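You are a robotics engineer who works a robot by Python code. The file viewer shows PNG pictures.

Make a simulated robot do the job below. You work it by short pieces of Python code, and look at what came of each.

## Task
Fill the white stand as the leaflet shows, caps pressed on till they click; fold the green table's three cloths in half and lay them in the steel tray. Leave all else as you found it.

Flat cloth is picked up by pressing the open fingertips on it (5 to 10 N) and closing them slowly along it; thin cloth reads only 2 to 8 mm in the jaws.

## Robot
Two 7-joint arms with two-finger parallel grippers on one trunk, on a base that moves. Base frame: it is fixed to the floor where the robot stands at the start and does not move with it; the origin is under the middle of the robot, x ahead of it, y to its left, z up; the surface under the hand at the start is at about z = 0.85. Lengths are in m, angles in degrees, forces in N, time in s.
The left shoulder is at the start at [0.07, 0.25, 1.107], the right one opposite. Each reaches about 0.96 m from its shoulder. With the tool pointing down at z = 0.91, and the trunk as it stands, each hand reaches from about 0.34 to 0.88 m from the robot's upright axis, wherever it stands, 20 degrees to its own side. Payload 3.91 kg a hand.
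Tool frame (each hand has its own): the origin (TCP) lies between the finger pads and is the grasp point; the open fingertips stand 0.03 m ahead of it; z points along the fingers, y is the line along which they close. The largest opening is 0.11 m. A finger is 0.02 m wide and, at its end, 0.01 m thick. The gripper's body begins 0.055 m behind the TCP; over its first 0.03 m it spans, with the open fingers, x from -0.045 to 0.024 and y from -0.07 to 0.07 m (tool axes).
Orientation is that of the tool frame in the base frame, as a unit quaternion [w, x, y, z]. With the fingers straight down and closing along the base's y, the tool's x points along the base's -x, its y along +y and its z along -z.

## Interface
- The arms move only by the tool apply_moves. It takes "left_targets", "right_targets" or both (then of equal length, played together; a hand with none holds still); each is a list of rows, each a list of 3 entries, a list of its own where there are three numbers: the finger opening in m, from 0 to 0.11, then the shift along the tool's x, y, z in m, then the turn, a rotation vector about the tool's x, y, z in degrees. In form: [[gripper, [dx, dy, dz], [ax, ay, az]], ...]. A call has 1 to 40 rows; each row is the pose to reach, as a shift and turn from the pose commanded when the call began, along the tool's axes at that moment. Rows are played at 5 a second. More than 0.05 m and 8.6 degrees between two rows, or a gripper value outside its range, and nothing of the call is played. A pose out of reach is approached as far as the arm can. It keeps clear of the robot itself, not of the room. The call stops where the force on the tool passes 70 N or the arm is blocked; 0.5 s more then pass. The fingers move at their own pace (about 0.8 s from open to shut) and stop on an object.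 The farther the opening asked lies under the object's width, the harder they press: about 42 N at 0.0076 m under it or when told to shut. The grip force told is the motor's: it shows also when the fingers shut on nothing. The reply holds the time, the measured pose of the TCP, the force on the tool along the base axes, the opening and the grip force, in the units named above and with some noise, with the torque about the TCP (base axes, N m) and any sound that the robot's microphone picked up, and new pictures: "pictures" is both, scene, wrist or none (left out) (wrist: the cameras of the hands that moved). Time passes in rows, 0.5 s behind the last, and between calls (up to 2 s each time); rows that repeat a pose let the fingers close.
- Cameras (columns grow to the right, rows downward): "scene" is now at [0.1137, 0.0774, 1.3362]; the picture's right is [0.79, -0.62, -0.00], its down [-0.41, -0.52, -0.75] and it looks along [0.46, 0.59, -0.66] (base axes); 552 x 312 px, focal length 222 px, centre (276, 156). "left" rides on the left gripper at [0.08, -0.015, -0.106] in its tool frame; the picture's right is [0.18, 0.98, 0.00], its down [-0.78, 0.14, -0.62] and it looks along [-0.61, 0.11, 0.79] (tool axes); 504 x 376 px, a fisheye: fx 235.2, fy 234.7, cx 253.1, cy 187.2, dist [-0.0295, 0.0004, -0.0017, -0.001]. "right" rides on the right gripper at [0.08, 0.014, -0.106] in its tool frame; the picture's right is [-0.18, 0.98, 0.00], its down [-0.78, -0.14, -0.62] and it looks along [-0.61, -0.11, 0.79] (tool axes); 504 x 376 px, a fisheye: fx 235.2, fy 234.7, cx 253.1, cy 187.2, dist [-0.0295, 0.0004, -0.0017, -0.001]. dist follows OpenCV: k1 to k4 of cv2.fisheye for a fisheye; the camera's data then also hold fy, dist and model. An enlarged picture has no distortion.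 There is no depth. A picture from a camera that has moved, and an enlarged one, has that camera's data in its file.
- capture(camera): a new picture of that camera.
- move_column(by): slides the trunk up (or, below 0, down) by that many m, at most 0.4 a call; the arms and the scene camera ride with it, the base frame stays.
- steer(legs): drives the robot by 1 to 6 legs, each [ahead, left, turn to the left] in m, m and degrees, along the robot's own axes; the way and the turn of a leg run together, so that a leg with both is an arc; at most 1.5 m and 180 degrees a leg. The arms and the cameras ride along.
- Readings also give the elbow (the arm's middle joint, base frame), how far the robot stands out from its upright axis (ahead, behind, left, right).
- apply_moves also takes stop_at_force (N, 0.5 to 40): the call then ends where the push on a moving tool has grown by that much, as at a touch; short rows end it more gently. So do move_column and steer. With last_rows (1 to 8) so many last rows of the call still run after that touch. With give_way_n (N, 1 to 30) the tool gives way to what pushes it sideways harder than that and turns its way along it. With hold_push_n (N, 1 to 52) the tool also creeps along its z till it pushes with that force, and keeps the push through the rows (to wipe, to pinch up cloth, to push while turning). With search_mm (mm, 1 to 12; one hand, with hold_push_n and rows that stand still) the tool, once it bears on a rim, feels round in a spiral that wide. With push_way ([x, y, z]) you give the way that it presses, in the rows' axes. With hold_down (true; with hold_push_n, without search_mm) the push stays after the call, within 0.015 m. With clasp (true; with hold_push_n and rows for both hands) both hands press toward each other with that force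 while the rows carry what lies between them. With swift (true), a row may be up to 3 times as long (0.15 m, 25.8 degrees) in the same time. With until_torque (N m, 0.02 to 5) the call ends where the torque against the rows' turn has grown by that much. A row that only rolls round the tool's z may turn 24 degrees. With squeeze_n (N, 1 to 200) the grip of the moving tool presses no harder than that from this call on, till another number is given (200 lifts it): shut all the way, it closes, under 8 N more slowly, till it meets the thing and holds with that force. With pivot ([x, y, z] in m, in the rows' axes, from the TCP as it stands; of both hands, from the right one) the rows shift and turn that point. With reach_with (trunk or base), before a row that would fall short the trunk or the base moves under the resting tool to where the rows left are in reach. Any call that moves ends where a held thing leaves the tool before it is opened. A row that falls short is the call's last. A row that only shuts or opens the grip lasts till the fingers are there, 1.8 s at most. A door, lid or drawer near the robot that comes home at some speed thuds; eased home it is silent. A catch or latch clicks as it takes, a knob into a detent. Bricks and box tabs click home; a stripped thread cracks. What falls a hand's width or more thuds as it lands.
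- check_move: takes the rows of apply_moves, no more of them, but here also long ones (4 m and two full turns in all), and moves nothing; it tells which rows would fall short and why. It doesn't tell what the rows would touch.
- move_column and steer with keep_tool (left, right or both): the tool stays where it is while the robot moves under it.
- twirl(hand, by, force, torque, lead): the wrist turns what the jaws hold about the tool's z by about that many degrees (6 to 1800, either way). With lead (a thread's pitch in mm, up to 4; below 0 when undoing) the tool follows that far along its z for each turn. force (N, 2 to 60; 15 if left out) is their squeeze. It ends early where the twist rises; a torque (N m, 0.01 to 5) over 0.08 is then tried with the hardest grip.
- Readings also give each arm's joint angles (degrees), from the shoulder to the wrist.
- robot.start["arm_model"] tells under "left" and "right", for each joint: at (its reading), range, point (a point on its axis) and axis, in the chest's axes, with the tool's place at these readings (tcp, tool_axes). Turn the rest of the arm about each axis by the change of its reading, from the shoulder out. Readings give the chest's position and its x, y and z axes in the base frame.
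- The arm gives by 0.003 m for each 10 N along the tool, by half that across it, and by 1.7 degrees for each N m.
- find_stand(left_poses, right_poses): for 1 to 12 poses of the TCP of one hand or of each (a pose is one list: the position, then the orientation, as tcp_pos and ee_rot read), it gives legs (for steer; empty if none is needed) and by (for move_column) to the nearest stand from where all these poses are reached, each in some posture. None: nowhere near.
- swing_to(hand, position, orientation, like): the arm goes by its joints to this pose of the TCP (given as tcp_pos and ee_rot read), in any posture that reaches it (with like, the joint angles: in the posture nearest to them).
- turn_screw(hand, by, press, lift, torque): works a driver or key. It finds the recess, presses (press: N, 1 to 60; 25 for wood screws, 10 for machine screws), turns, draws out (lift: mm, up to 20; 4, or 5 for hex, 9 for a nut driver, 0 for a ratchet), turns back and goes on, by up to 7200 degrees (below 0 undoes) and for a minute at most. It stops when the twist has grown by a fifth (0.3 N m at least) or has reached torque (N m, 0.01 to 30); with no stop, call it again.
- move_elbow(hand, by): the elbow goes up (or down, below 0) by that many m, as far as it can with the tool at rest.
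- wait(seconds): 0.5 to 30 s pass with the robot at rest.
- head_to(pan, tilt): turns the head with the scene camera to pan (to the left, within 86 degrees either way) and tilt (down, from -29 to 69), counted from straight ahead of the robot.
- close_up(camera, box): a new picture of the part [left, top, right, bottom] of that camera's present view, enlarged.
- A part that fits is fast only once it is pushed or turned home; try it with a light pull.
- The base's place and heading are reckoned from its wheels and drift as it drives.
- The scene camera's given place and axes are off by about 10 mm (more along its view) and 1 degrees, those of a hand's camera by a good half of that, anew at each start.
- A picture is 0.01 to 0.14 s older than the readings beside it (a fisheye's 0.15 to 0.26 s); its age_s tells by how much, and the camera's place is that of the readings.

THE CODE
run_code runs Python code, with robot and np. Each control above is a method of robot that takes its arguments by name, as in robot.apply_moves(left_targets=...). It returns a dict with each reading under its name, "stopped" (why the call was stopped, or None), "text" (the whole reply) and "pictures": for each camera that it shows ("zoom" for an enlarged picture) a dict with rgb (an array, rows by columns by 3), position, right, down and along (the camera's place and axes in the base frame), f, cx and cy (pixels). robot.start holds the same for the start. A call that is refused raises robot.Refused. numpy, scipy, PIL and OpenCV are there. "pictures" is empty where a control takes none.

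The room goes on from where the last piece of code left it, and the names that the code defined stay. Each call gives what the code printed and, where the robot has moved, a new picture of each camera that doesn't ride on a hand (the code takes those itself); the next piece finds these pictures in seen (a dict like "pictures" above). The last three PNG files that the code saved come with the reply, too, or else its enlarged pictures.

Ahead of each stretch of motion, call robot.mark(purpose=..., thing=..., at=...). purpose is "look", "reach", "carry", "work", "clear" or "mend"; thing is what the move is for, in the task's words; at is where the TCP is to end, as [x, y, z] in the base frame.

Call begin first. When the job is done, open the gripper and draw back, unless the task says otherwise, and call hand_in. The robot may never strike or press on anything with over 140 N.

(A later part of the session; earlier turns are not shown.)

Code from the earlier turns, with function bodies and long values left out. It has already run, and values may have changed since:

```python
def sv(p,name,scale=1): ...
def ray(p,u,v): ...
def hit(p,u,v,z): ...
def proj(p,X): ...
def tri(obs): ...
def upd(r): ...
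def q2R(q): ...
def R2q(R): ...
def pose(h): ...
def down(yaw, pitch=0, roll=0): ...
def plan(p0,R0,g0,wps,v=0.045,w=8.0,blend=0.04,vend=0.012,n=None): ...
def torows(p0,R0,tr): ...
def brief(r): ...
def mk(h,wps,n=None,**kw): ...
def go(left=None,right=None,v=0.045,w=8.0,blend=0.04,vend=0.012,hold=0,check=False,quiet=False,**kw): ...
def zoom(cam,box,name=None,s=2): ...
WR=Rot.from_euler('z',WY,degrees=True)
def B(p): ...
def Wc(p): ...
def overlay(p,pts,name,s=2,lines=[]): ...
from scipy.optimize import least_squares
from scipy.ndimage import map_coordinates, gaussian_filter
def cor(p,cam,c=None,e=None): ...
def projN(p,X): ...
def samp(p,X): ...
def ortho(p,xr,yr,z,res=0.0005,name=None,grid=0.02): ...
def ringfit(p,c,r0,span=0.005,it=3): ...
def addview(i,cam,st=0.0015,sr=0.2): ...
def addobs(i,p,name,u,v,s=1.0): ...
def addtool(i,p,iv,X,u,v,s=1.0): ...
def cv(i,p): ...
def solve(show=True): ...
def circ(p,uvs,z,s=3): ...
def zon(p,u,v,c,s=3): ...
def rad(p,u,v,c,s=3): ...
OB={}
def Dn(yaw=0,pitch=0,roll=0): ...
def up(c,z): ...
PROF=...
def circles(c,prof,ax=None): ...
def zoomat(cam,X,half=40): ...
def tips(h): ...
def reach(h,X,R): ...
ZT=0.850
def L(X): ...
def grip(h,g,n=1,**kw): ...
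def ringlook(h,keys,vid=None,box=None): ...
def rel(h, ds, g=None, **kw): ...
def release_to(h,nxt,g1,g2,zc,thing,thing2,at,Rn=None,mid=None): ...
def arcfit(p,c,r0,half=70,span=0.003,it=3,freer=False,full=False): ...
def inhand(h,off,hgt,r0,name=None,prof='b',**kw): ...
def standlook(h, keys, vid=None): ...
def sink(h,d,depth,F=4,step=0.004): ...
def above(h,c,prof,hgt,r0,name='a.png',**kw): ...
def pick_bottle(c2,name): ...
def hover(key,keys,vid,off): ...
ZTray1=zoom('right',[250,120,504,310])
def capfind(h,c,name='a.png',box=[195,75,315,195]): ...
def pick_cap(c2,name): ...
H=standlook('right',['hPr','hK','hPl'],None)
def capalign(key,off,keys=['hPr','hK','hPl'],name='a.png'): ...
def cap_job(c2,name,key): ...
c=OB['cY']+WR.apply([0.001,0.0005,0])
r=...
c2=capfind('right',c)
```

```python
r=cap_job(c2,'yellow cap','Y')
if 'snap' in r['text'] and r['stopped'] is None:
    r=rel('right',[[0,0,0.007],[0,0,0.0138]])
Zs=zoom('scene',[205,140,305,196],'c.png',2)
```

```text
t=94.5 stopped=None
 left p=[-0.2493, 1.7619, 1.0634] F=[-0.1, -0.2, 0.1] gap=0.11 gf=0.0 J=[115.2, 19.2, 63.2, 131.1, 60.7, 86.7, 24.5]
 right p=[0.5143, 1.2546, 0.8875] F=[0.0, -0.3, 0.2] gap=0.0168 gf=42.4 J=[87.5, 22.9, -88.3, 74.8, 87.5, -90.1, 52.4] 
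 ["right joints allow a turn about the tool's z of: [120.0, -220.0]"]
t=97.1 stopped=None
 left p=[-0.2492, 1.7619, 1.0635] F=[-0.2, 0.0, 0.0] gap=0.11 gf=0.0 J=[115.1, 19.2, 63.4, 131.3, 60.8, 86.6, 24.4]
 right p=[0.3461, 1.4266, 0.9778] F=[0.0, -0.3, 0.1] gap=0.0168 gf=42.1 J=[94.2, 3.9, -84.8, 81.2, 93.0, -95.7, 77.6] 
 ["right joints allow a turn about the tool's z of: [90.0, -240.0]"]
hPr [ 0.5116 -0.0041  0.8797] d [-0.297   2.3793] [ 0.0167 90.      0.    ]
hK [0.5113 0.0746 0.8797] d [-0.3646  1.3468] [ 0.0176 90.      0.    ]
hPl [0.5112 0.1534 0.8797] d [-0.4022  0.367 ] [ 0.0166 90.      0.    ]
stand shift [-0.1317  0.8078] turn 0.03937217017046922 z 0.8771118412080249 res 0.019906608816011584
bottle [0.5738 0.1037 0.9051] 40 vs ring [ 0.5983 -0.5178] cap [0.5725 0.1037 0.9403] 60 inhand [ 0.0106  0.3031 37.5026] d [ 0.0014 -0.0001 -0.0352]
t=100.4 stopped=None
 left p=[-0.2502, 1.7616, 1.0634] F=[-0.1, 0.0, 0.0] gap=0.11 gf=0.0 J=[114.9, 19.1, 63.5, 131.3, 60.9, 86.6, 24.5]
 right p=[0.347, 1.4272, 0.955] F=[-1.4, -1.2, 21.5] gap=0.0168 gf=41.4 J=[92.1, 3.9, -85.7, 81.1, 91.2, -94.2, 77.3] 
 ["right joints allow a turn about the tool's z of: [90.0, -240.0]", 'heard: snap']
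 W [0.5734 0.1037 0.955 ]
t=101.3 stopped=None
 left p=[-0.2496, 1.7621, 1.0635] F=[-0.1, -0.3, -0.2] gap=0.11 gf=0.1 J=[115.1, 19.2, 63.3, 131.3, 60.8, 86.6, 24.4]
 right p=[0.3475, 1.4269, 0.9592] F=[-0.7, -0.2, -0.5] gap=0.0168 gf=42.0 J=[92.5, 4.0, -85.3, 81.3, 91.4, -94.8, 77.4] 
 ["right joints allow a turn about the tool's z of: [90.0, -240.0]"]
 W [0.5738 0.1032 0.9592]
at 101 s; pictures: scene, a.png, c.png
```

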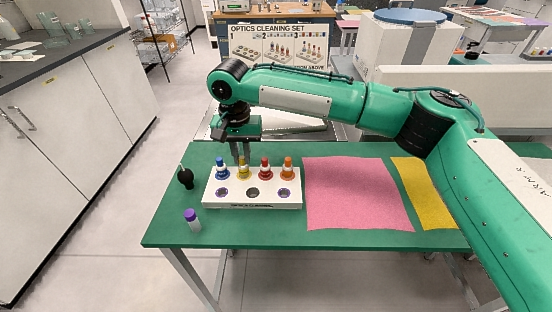

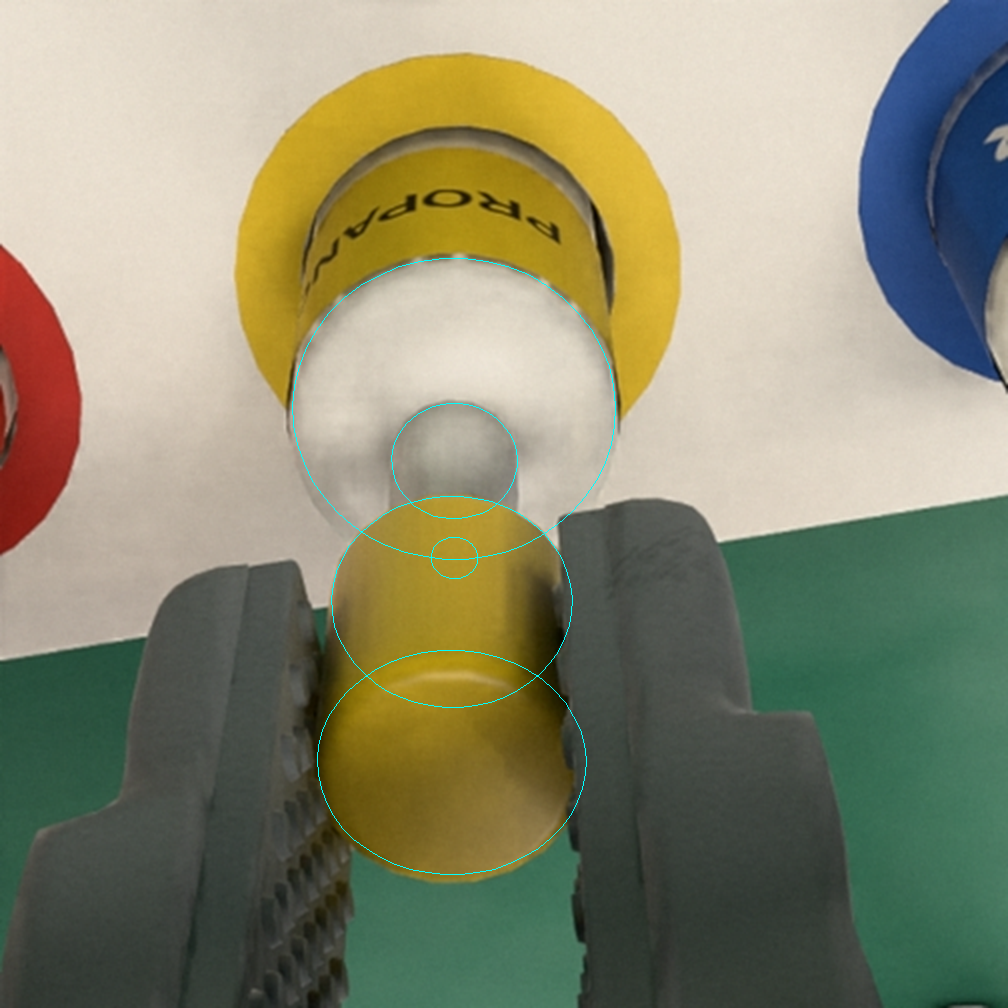

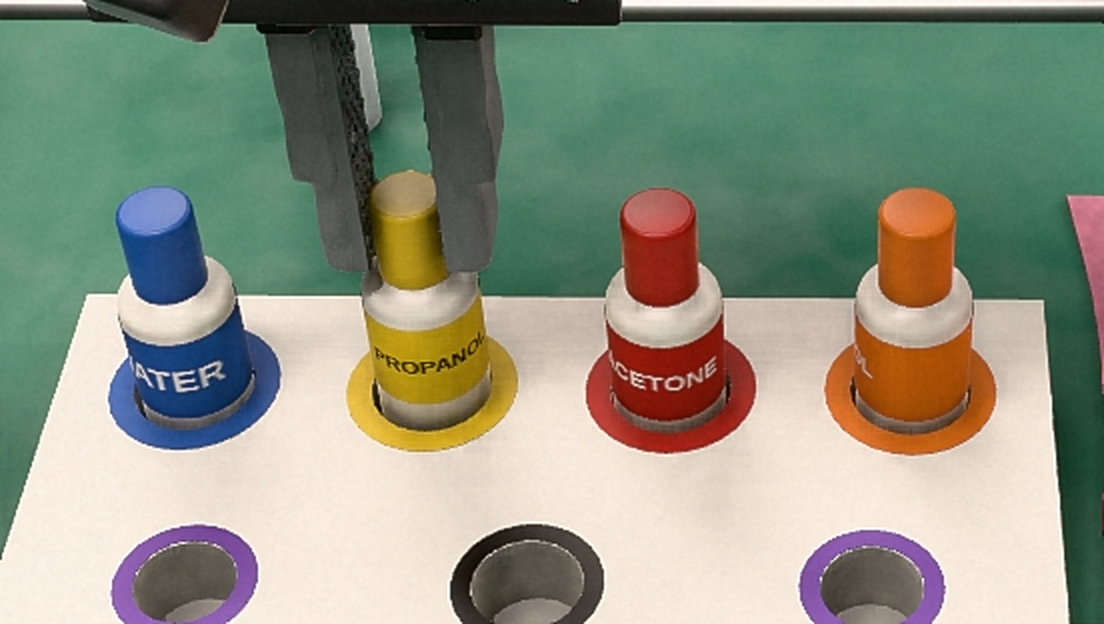

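```python
r=rel('right',[[0,0,-0.0048]])
c=OB['bl']+WR.apply([-0.0005,0.001,0])
r=release_to('right',up(c,0.99),0.033,0.058,1.0,'yellow cap','blower',up(c,0.912))
PROF['k']=[(0.0118,0),(0.020,0.045),(0.002,0.0905)]
z=zoom('right',[195,75,315,195]); q=cor(z,'right'); overlay(q,[],'a.png',2.5,circles(c,PROF['k']))
Zs=zoom('scene',[160,140,240,200]); overlay(cor(Zs,'scene'),[],'b.png',2,circles(c,PROF['k']))
```

```text
t=101.9 stopped=None
 left p=[-0.2496, 1.7621, 1.0634] F=[-0.1, -0.2, -0.1] gap=0.11 gf=0.1 J=[115.1, 19.2, 63.4, 131.3, 60.8, 86.6, 24.4]
 right p=[0.3474, 1.427, 0.9551] F=[-0.1, -0.1, 1.7] gap=0.0168 gf=41.1 J=[92.1, 4.0, -85.5, 81.4, 91.1, -94.5, 77.5] 
 ["right joints allow a turn about the tool's z of: [90.0, -240.0]"]
 W [0.5737 0.1034 0.9551]
t=104.5 stopped=None
 left p=[-0.2494, 1.762, 1.0633] F=[-0.1, -0.1, 0.1] gap=0.11 gf=0.2 J=[115.1, 19.1, 63.1, 131.3, 60.6, 86.7, 24.4]
 right p=[0.2908, 1.5707, 0.9897] F=[-0.1, -0.1, 0.0] gap=0.0588 gf=0.1 J=[96.9, -19.2, -85.1, 55.9, 93.6, -95.9, 75.7] 
 ["right joints allow a turn about the tool's z of: [100.0, -240.0]"]
at 105 s; pictures: scene, a.png, b.png
```

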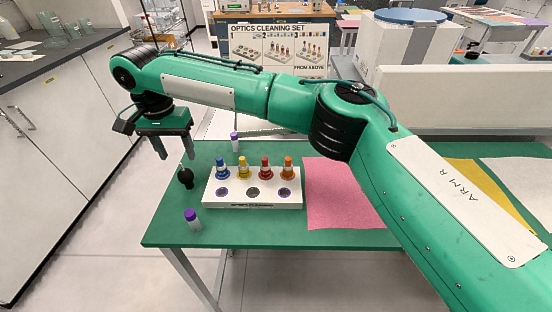

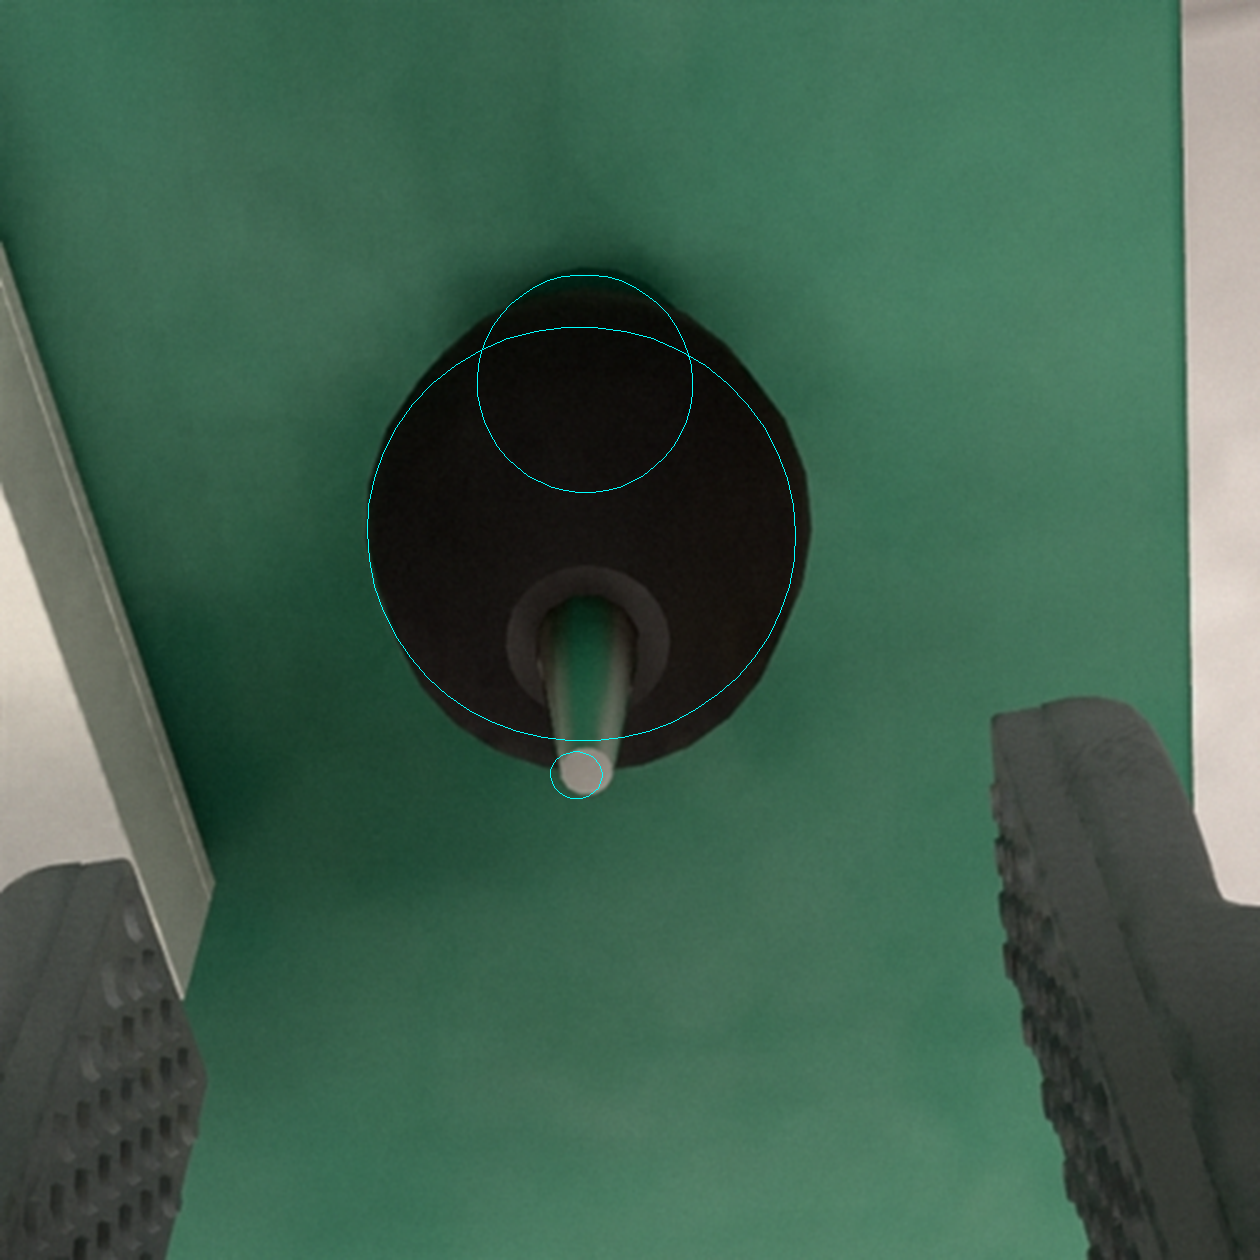

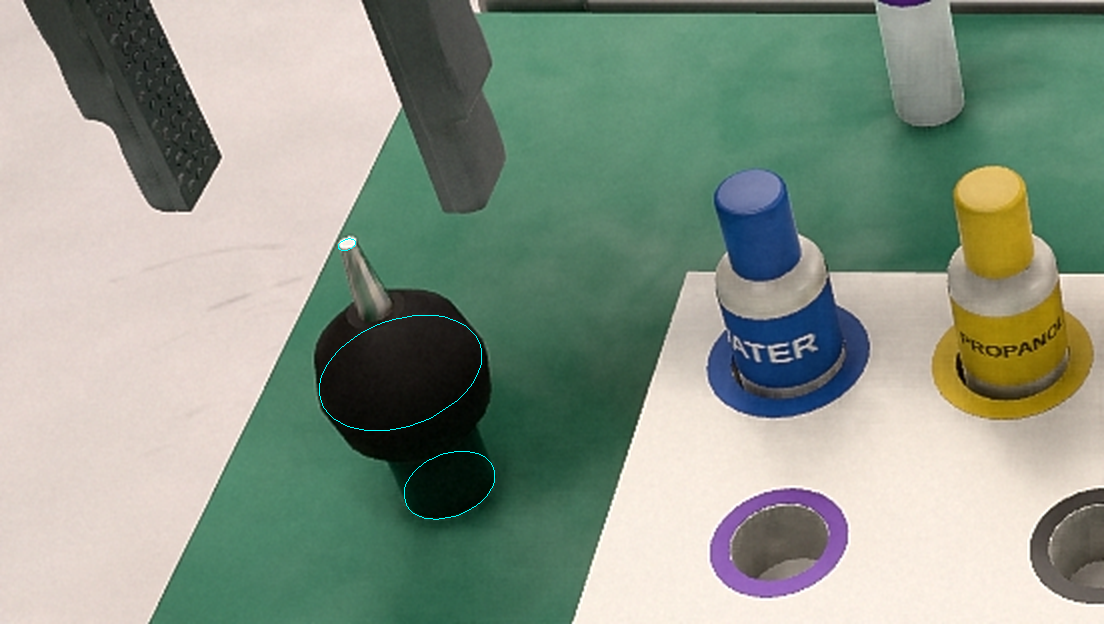

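```python
c2=hit(q,586/2.5,771/2.5,ZT+0.0905); print(Wc(c2))
c=up(c2,0.910)
robot.mark(purpose='reach',thing='blower',at=L(c))
go(right=[(up(c,0.955),Dn(),0.058,0.01),(c,Dn(),0.056)],v=0.028,vend=0.005,quiet=True)
r=grip('right',0.0,squeeze_n=16)
assert 0.03<r['right_finger_gap']<0.045
pg,Rg=pose('right'); OFF=Rg.inv().apply(up(c,ZT)-pg); print(OFF)
tgt=up(H['hK'],0.951)
robot.mark(purpose='carry',thing='blower',at=L(up(tgt,0.918)))
r=go(right=[(up(pg,0.968),Dn(),0,0.025),(B([0.512,0.215,0.97]),Dn(),0,0.03),(up(tgt,0.968),Dn(),0,0.012),(up(tgt,0.956),Dn(),0,0),(tgt,Dn(),0)],v=0.035,vend=0.003)
H=standlook('right',['hPr','hK','hPl'],None)
p_,R_=pose('right'); bb=p_+R_.apply(OFF)
Zh=zoom('right',[195,85,315,225]); overlay(cor(Zh,'right'),[],'a.png',2.5,circles(bb,PROF['k'])+circles(H['hK'],[(0.0178,0),(0.013,0)]))
Zs=zoom('scene',[215,150,295,205]); overlay(cor(Zs,'scene'),[],'b.png',2,circles(bb,PROF['k'])+circles(H['hK'],[(0.0178,0),(0.013,0)]))
```

```text
[0.553  0.2571 0.9405]
t=107.1 stopped=None
 left p=[-0.2495, 1.7621, 1.0632] F=[-0.1, -0.1, -0.1] gap=0.11 gf=0.0 J=[115.1, 19.1, 63.1, 131.3, 60.7, 86.7, 24.4]
 right p=[0.29, 1.5709, 0.9104] F=[-0.2, -0.4, 0.4] gap=0.0406 gf=14.1 J=[90.0, -18.5, -89.1, 57.9, 89.6, -90.4, 76.5] 
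 ["right joints allow a turn about the tool's z of: [90.0, -240.0]"]
[-0.0002 -0.0001  0.0604]
t=109.4 stopped=None
 left p=[-0.2495, 1.7624, 1.0631] F=[0.0, 0.0, -0.2] gap=0.11 gf=0.2 J=[115.1, 19.2, 63.2, 131.2, 60.7, 86.7, 24.5]
 right p=[0.2937, 1.3832, 0.9511] F=[-0.2, -0.1, -0.1] gap=0.0406 gf=14.1 J=[92.3, 9.6, -85.8, 96.3, 92.7, -94.5, 87.0] 
 ["right joints allow a turn about the tool's z of: [80.0, -250.0]"]
hPr [ 0.5095 -0.0036  0.8797] d [-2.4143  2.881 ] [ 0.0164 90.      0.    ]
hK [0.5092 0.0738 0.8797] d [-2.4787  0.552 ] [ 0.0173 59.      0.    ]
hPl [0.509  0.1511 0.8797] d [-2.5925 -1.8971] [ 0.0164 90.      0.    ]
stand shift [-0.168   0.0083] turn 0.06868372358768435 z 0.8742931524865079 res 0.04373033995386244
at 109 s; pictures: scene, a.png, b.png
```

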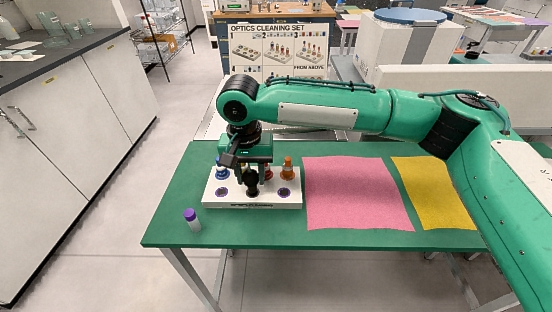

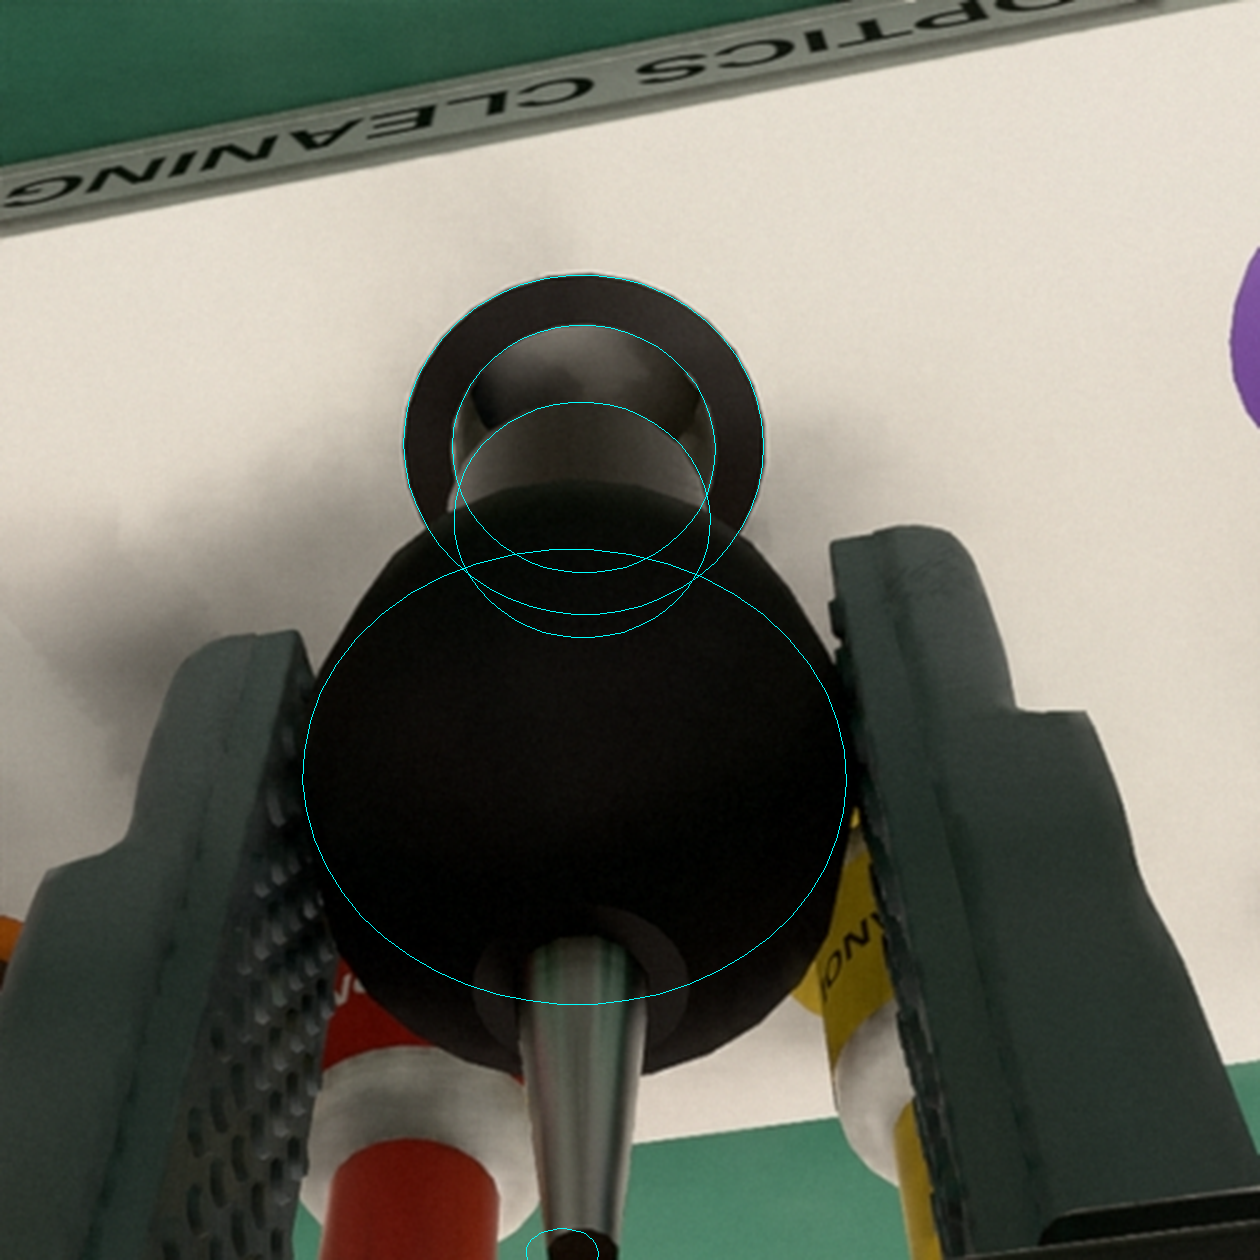

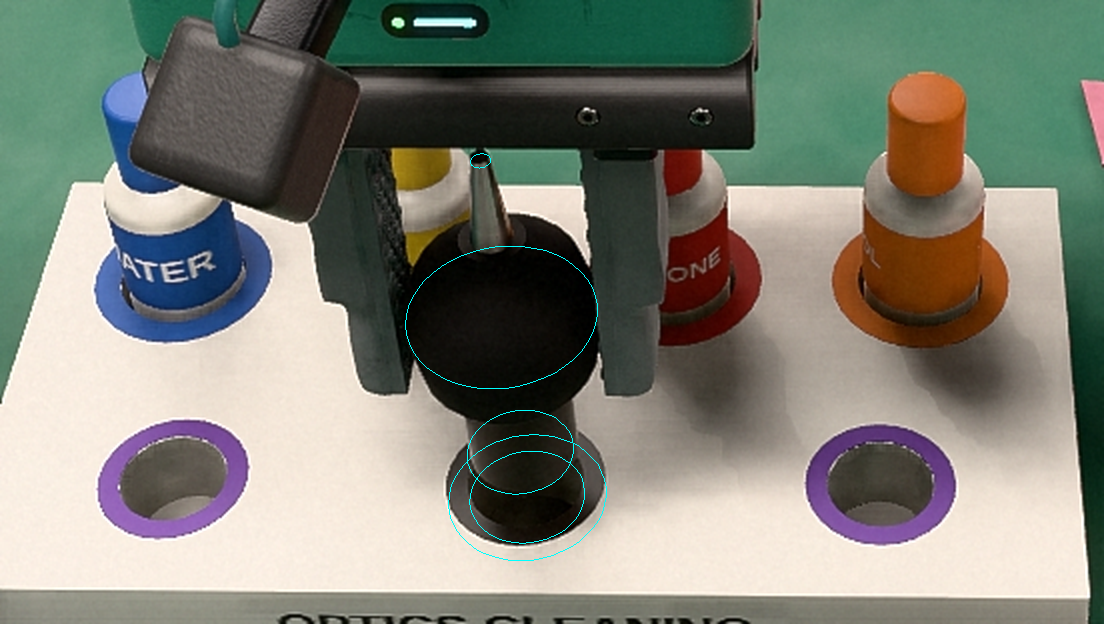

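```python
print(Wc(bb),Wc(H['hK']))
r=sink('right',[0.0004,0.0005,0],0.039,F=3)
Zs=zoom('scene',[215,150,295,205],'b.png',2)
```

```text
[0.5112 0.0734 0.8907] [0.5115 0.0733 0.8743]
t=112.0 stopped=stopped in row 10 (right hand): the force on the tool changed by as much as was asked; the commanded pose now lies on the row's line, as far along as the tool got
 left p=[-0.2495, 1.7621, 1.0632] F=[0.2, -0.1, 0.0] gap=0.11 gf=0.0 J=[115.1, 19.1, 63.2, 131.2, 60.7, 86.7, 24.5]
 right p=[0.2939, 1.3841, 0.9187] F=[0.1, 0.0, 0.7] gap=0.0406 gf=14.0 J=[89.6, 9.6, -87.6, 96.5, 89.7, -92.5, 87.0] 
 ["right joints allow a turn about the tool's z of: [80.0, -250.0]", "stopped in row 10 (right hand): the force on the tool changed by as much as was asked; the commanded pose now lies on the row's line, as far along as the tool got"]
 W [0.5115 0.0747 0.9187]
at 112 s; pictures: scene, b.png
```

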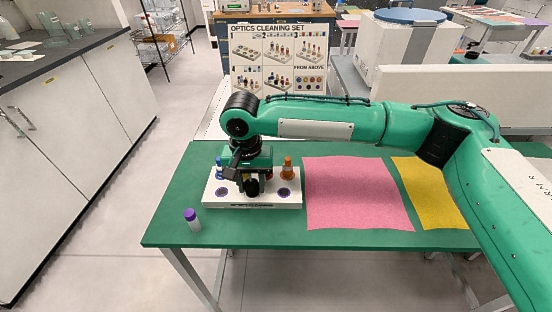

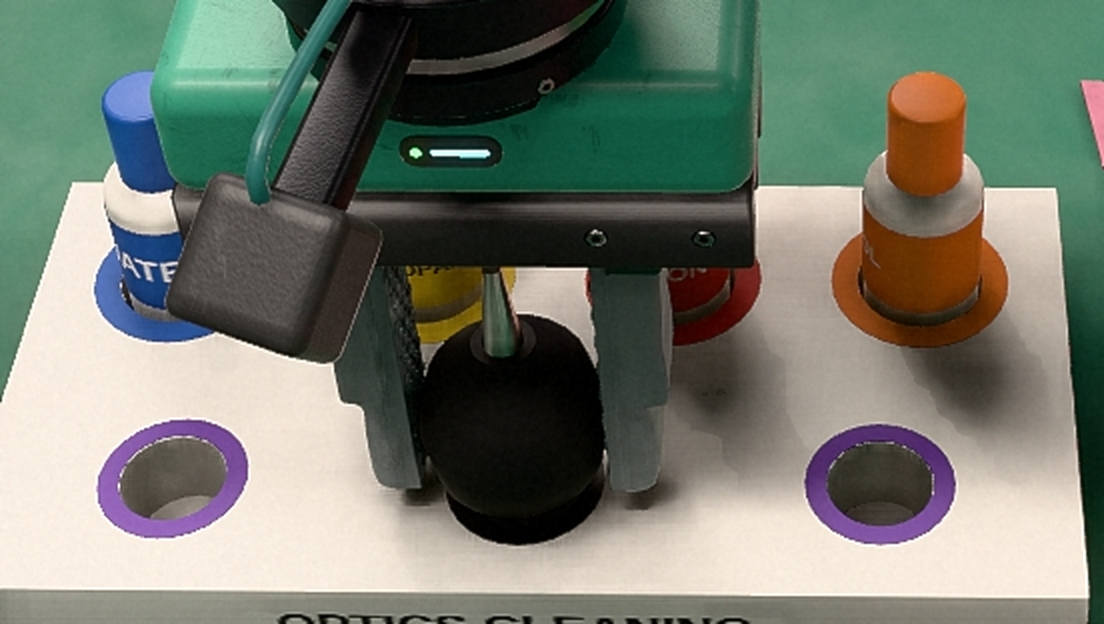

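```python
c=OB['tF']+WR.apply([-0.001,0.001,0])
r=release_to('right',up(c,0.968),0.054,0.043,1.01,'blower','tube',up(c,0.916),mid=[(B([0.44,0.18,1.0]),Dn(),0.045,0.035)])
PROF['t']=[(0.0107,0.0),(0.0116,0.0485),(0.0116,0.0655)]
def topfind(h,c,hgt,r0,prof,name='a.png',box=[195,75,315,205]):
    z=zoom(h,box); q=cor(z,h)
    c=np.array(c,float); cc=c+[0,0,hgt]; span=0.004
    for k in range(4):
        dd=cc-q['position']; a0=np.arctan2(dd[1],dd[0]); a=a0+np.radians(np.linspace(-85,85,60)); rr=np.arange(r0-span,r0+span,0.00005)
        Pp=cc+np.stack([np.cos(a)[:,None]*rr,np.sin(a)[:,None]*rr,0*a[:,None]*rr],-1)
        s=gaussian_filter(np.nan_to_num(samp(q,Pp)),(0.7,3,0),mode='nearest'); g=np.linalg.norm(np.gradient(s,axis=1),axis=-1)
        j=g.argmax(1); ok=(j>1)&(j<len(rr)-2); E=Pp[np.arange(len(a)),j][ok,:2]
        f=least_squares(lambda x:np.hypot(*(E-x[:2]).T)-r0,cc[:2],loss='cauchy',f_scale=0.0002); cc[:2]=f.x; span=max(0.001,span*0.55)
    c2=up(cc,c[2]); print('top',Wc(c2),'d',WR.inv().apply(c2-c)*1000,int((abs(f.fun)<0.0003).sum()))
    if name: overlay(q,[],name,1.5,circles(c2,PROF[prof]))
    return c2
c2=topfind('right',c,0.0655,0.0116,'t')
```

```text
t=114.6 stopped=None
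 left p=[-0.2495, 1.7621, 1.0633] F=[0.0, -0.1, 0.0] gap=0.11 gf=0.1 J=[115.2, 19.0, 62.8, 131.1, 60.4, 86.9, 24.5]
 right p=[0.18, 1.4862, 0.9682] F=[0.0, -0.1, 0.1] gap=0.0445 gf=0.0 J=[94.5, -8.5, -84.6, 90.5, 94.0, -94.5, 99.5] 
 ["right joints allow a turn about the tool's z of: [70.0, -270.0]"]
top [0.4254 0.2019 0.85  ] d [-0.2025  1.3576  0.    ] 60
at 115 s; pictures: scene, a.png
```

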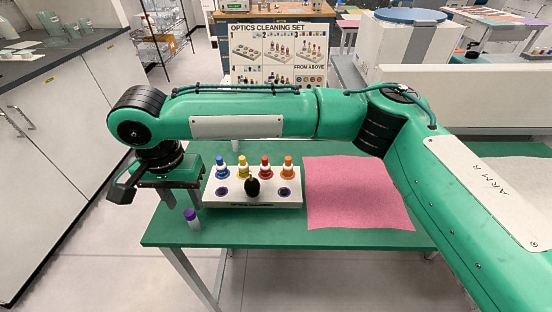

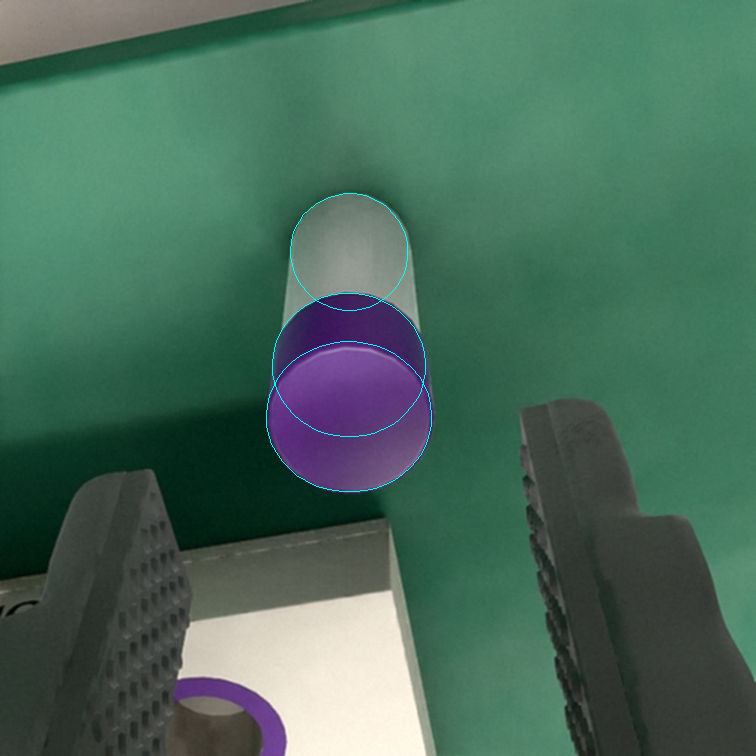

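```python
def pick_tube(c2):
    c=up(c2,0.916)
    robot.mark(purpose='reach',thing='tube',at=L(c))
    go(right=[(up(c,0.948),Dn(),0.042,0.008),(c,Dn(),0.04)],v=0.025,vend=0.005,quiet=True)
    r=grip('right',0.0,squeeze_n=18)
    assert 0.018<r['right_finger_gap']<0.026
    pg,Rg=pose('right'); return pg,Rg.inv().apply(up(c,ZT)-pg)
def tubehover(key,off,keys):
    H=standlook('right',keys,None)
    z=zoom('right',[200,85,310,195]); q=cor(z,'right'); p_,R_=pose('right'); b=p_+R_.apply(off)
    f1=arcfit(q,b,0.0107,half=55,span=0.002); f2=arcfit(q,b+[0,0,0.0485],0.0116,half=55,span=0.002)
    print('base',R_.inv().apply(f1[0]-p_)*1000,f1[2],'capedge',R_.inv().apply(f2[0]-p_)*1000,f2[2])
    d=WR.inv().apply(H[key]-f1[0]); print('d',d,'d by cap',WR.inv().apply(H[key]-f2[0]))
    overlay(q,[],'a.png',2,circles(f1[0],PROF['t'])+circles(H[key],[(0.0168,0),(0.0118,0)]))
    return H,d
pg,OFF=pick_tube(c2)
tgt=B([0.5115,0.1537,0.957])
robot.mark(purpose='carry',thing='tube',at=L(up(tgt,0.924)))
r=go(right=[(up(pg,0.975),Dn(),0,0.02),(up(tgt,0.975),Dn(),0,0.012),(up(tgt,0.962),Dn(),0,0),(tgt,Dn(),0)],v=0.03,vend=0.002)
H,d=tubehover('hPl',OFF,['hPr','hPl'])
```

```text
t=117.3 stopped=None
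 left p=[-0.2495, 1.7622, 1.0632] F=[0.1, 0.0, -0.2] gap=0.11 gf=0.1 J=[115.1, 19.1, 63.2, 131.3, 60.7, 86.7, 24.4]
 right p=[0.1803, 1.4867, 0.9164] F=[-0.4, -0.1, 0.3] gap=0.0227 gf=16.4 J=[91.0, -8.4, -89.4, 90.7, 91.1, -90.3, 99.4] 
 ["right joints allow a turn about the tool's z of: [70.0, -270.0]"]
t=119.4 stopped=None
 left p=[-0.2496, 1.7621, 1.0633] F=[0.0, -0.2, -0.2] gap=0.11 gf=0.0 J=[115.1, 19.2, 63.2, 131.3, 60.8, 86.7, 24.4]
 right p=[0.2745, 1.46, 0.9573] F=[-0.3, -0.1, 0.0] gap=0.0227 gf=15.8 J=[92.7, -1.6, -85.5, 85.5, 92.1, -94.4, 87.4] 
 ["right joints allow a turn about the tool's z of: [80.0, -250.0]"]
hPr [ 0.5112 -0.0051  0.8797] d [-0.7108  1.3439] [ 0.0169 90.      0.    ]
hPl [0.5108 0.154  0.8797] d [-0.853   0.9538] [ 0.0169 65.      0.    ]
stand shift [-0.5919  0.919 ] turn 0.051335369351367136 z 0.8792280851771254 res 0.0015030523803361007
base [ 0.2175  1.1522 66.404 ] 60 capedge [ 0.1478  0.3344 17.9025] 56
d [ 0.     -0.0003 -0.0117] d by cap [ 0.0001  0.0006 -0.0602]
at 119 s; pictures: scene, a.png
```

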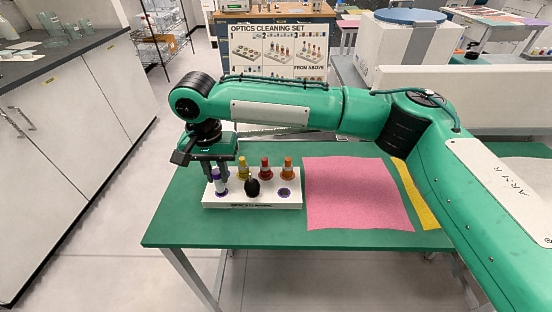

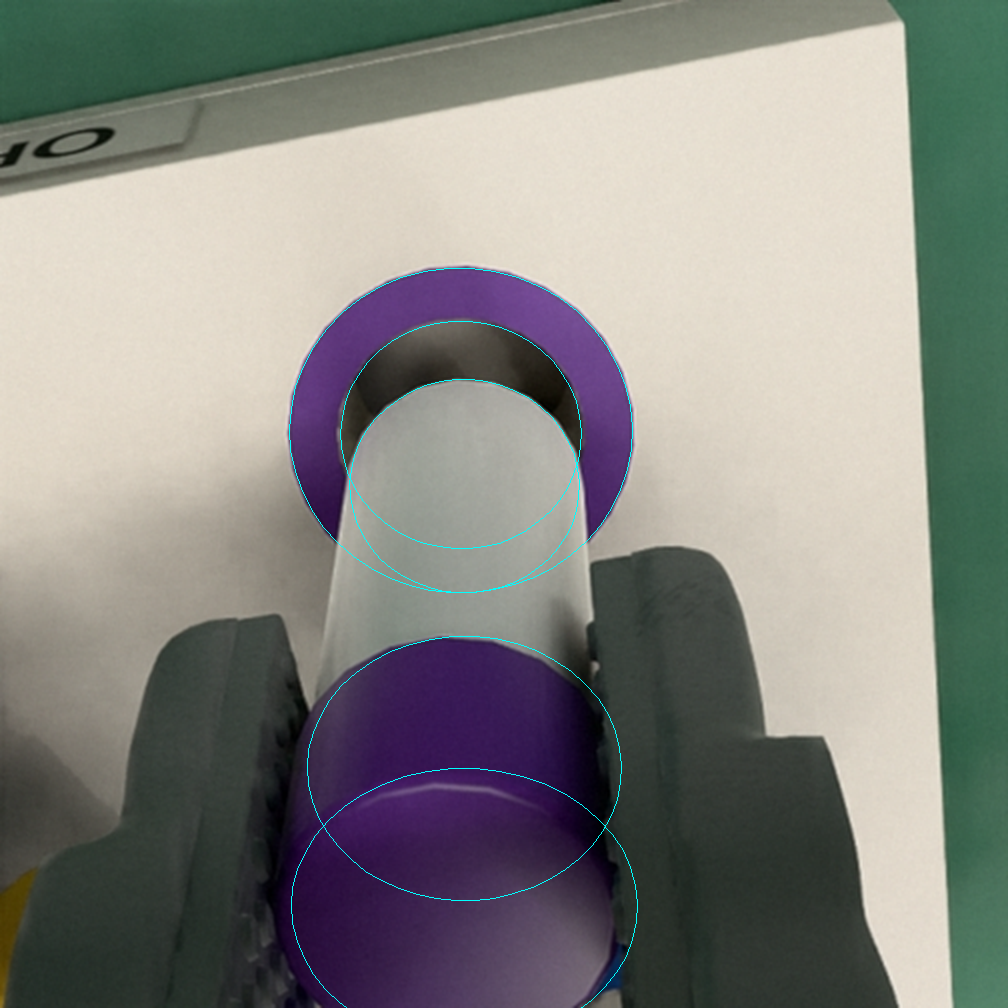

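```python
r=sink('right',[0.0,-0.0001,0],0.039,F=3)
assert pose('right')[0][2]<0.9262
c=OB['tB']+WR.apply([0.001,0.0015,0])
r=release_to('right',up(c,0.968),0.036,0.043,1.003,'tube','tube',up(c,0.916),mid=[(B([0.66,0.152,0.998]),Dn(),0.043,0.035)])
c2=topfind('right',c,0.0655,0.0116,'t')
PTray2=robot.capture(camera='right')['pictures']['right']; sv(PTray2,'b.png',2.5)
```

```text
t=121.9 stopped=stopped in row 10 (right hand): the force on the tool changed by as much as was asked; the commanded pose now lies on the row's line, as far along as the tool got
 left p=[-0.2493, 1.7622, 1.0632] F=[0.2, 0.0, -0.1] gap=0.11 gf=0.0 J=[115.1, 19.1, 63.2, 131.2, 60.7, 86.7, 24.5]
 right p=[0.2744, 1.4605, 0.9243] F=[-0.2, -0.2, 0.2] gap=0.0227 gf=15.9 J=[90.6, -1.4, -87.9, 85.9, 90.2, -91.8, 87.6] 
 ["right joints allow a turn about the tool's z of: [80.0, -250.0]", "stopped in row 10 (right hand): the force on the tool changed by as much as was asked; the commanded pose now lies on the row's line, as far along as the tool got"]
 W [0.511  0.1535 0.9243]
t=125.5 stopped=None
 left p=[-0.2495, 1.7621, 1.0633] F=[0.0, -0.1, -0.1] gap=0.11 gf=0.1 J=[115.2, 19.1, 63.1, 131.3, 60.6, 86.7, 24.4]
 right p=[0.4687, 1.5082, 0.9692] F=[-0.2, -0.1, 0.2] gap=0.0426 gf=0.1 J=[94.3, -16.9, -84.8, 31.3, 88.5, -95.1, 48.0] 
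 ["right joints allow a turn about the tool's z of: [120.0, -220.0]"]
top [0.7092 0.152  0.85  ] d [-2.0417  0.7207  0.    ] 57
at 126 s; pictures: scene, a.png, b.png
```

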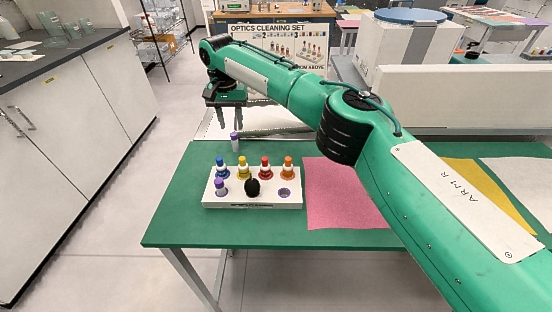

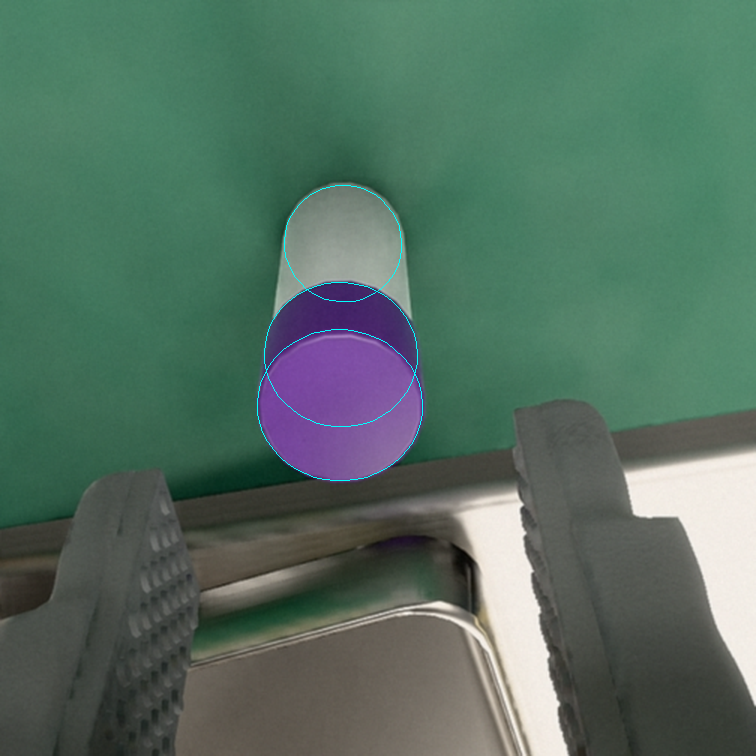

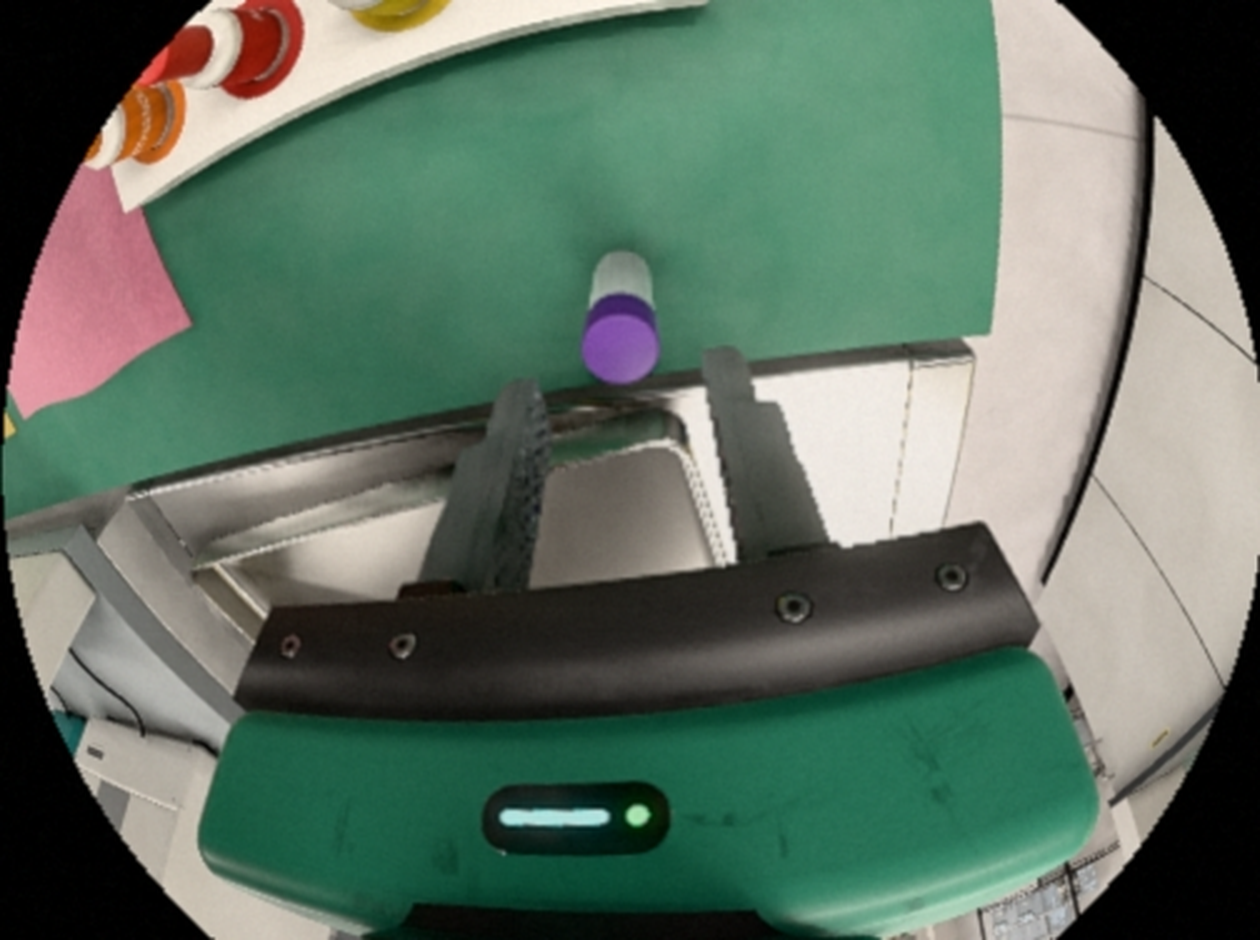

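```python
ZTray2=zoom('right',[60,130,310,270])
pg,OFF=pick_tube(c2+WR.apply([0.0005,0,0]))
tgt=B([0.5117,-0.0057,0.957])
robot.mark(purpose='carry',thing='tube',at=L(up(tgt,0.924)))
r=go(right=[(up(pg,0.96),Dn(),0,0.025),(B([0.66,0.112,1.035]),Dn(),0,0.04),(up(tgt,1.035),Dn(),0,0.03),(up(tgt,0.964),Dn(),0,0),(tgt,Dn(),0)],v=0.04,vend=0.002)
H=ringlook('right',['hPr'])
def tubehover1(key,off):
    o=ringlook('right',[key]); c_,r_,n_,_=o[key]
    z=zoom('right',[200,85,310,195]); q=cor(z,'right'); cp=q['position']
    Hh=cp+(c_-cp)*0.01688/r_
    p_,R_=pose('right'); b=p_+R_.apply(off)
    f1=arcfit(q,b,0.0107,half=55,span=0.002); f2=arcfit(q,b+[0,0,0.0485],0.0116,half=55,span=0.002)
    print('hole',Wc(Hh),'base',R_.inv().apply(f1[0]-p_)*1000,f1[2],'capedge',R_.inv().apply(f2[0]-p_)*1000,f2[2])
    d=WR.inv().apply(Hh-f1[0]); print('d',d,'base at',Wc(f1[0]))
    overlay(q,[],'a.png',2,circles(f1[0],PROF['t'])+circles(Hh,[(0.0168,0),(0.0118,0)]))
    return d
d=tubehover1('hPr',OFF)
```

```text
t=128.6 stopped=None
 left p=[-0.2495, 1.762, 1.0633] F=[0.0, -0.1, -0.1] gap=0.11 gf=0.1 J=[115.2, 19.1, 63.0, 131.2, 60.6, 86.7, 24.4]
 right p=[0.4671, 1.5066, 0.9152] F=[0.0, -0.4, 1.1] gap=0.0227 gf=15.7 J=[90.5, -15.9, -88.5, 33.6, 88.8, -91.1, 49.9] 
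 ["right joints allow a turn about the tool's z of: [120.0, -220.0]"]
t=131.4 stopped=None
 left p=[-0.2494, 1.7621, 1.0632] F=[0.1, -0.1, 0.0] gap=0.11 gf=0.0 J=[115.1, 19.2, 63.2, 131.1, 60.7, 86.7, 24.5]
 right p=[0.3144, 1.305, 0.9575] F=[-0.3, -0.1, 0.1] gap=0.0227 gf=15.2 J=[91.7, 21.0, -84.2, 104.7, 93.3, -95.8, 83.9] 
 ["right joints allow a turn about the tool's z of: [90.0, -250.0]"]
hPr [ 0.5101 -0.0059  0.8797] d [-1.7598  0.5907] [ 0.0166 66.      0.    ]
hPr [ 0.5101 -0.0059  0.8797] d [-1.7666  0.5881] [ 0.0166 66.      0.    ]
hole [ 0.5116 -0.0062  0.8761] base [-1.0757  0.2388 65.196 ] 60 capedge [-1.032   0.0006 16.6957] 60
d [-0.0015  0.0006 -0.0162] base at [ 0.513  -0.0068  0.8923]
at 131 s; pictures: scene, a.png
```

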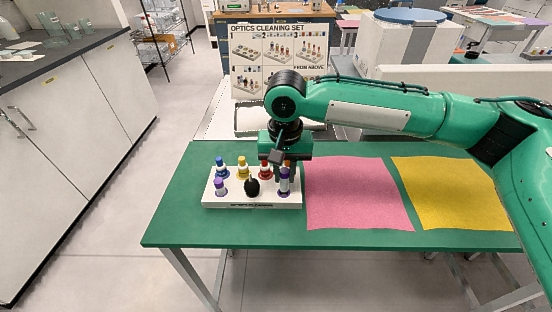

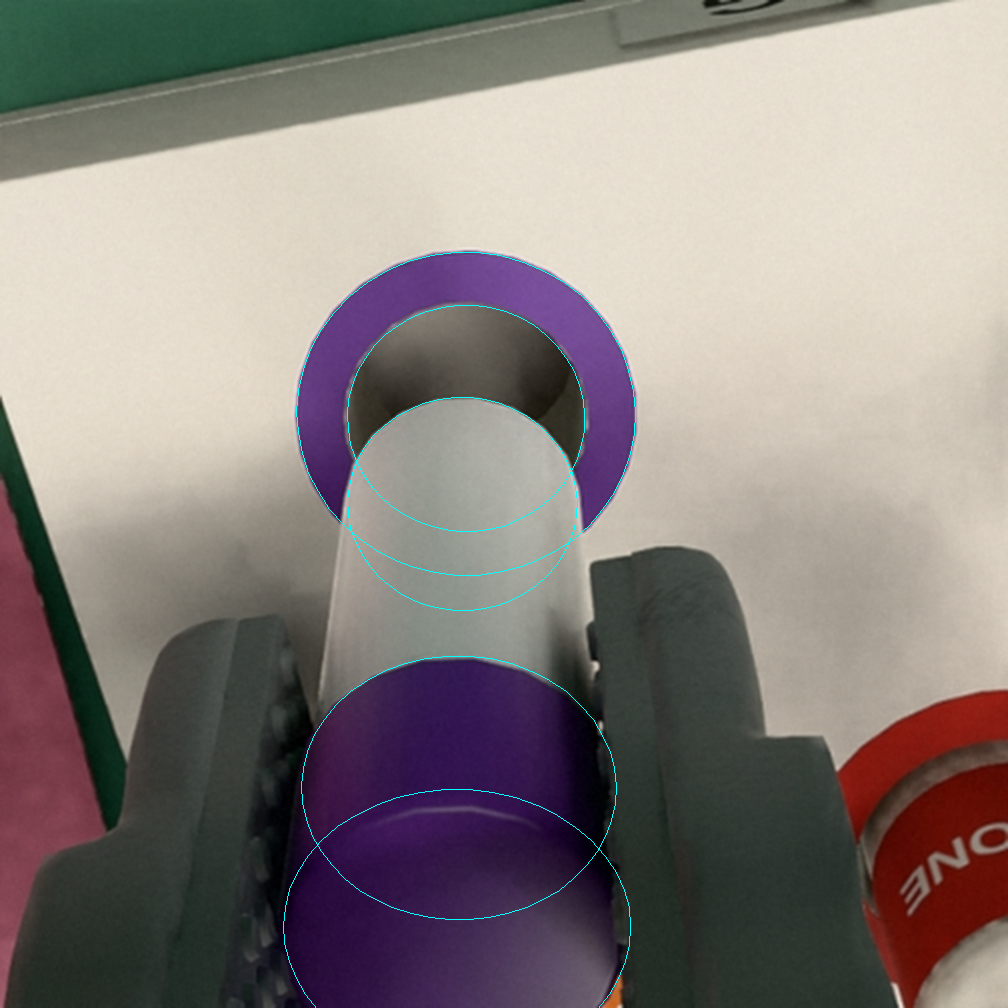

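```python
r=sink('right',d,0.040,F=3)
Zs=zoom('scene',[195,140,315,215],'a.png',2)
sv(ZTray1,'b.png',2.5); sv(ZTray2,'c.png',2.5)
```

```text
t=134.0 stopped=stopped in row 10 (right hand): the force on the tool changed by as much as was asked; the commanded pose now lies on the row's line, as far along as the tool got
 left p=[-0.2495, 1.7621, 1.0633] F=[-0.1, -0.2, 0.0] gap=0.11 gf=0.0 J=[115.1, 19.2, 63.2, 131.1, 60.7, 86.7, 24.5]
 right p=[0.3125, 1.3053, 0.9237] F=[0.0, -0.1, 0.1] gap=0.0227 gf=15.8 J=[88.9, 21.1, -85.9, 105.4, 90.0, -93.8, 84.2] 
 ["right joints allow a turn about the tool's z of: [80.0, -250.0]", "stopped in row 10 (right hand): the force on the tool changed by as much as was asked; the commanded pose now lies on the row's line, as far along as the tool got"]
 W [ 0.5104 -0.0063  0.9237]
at 134 s; pictures: scene, a.png, b.png, c.png
```

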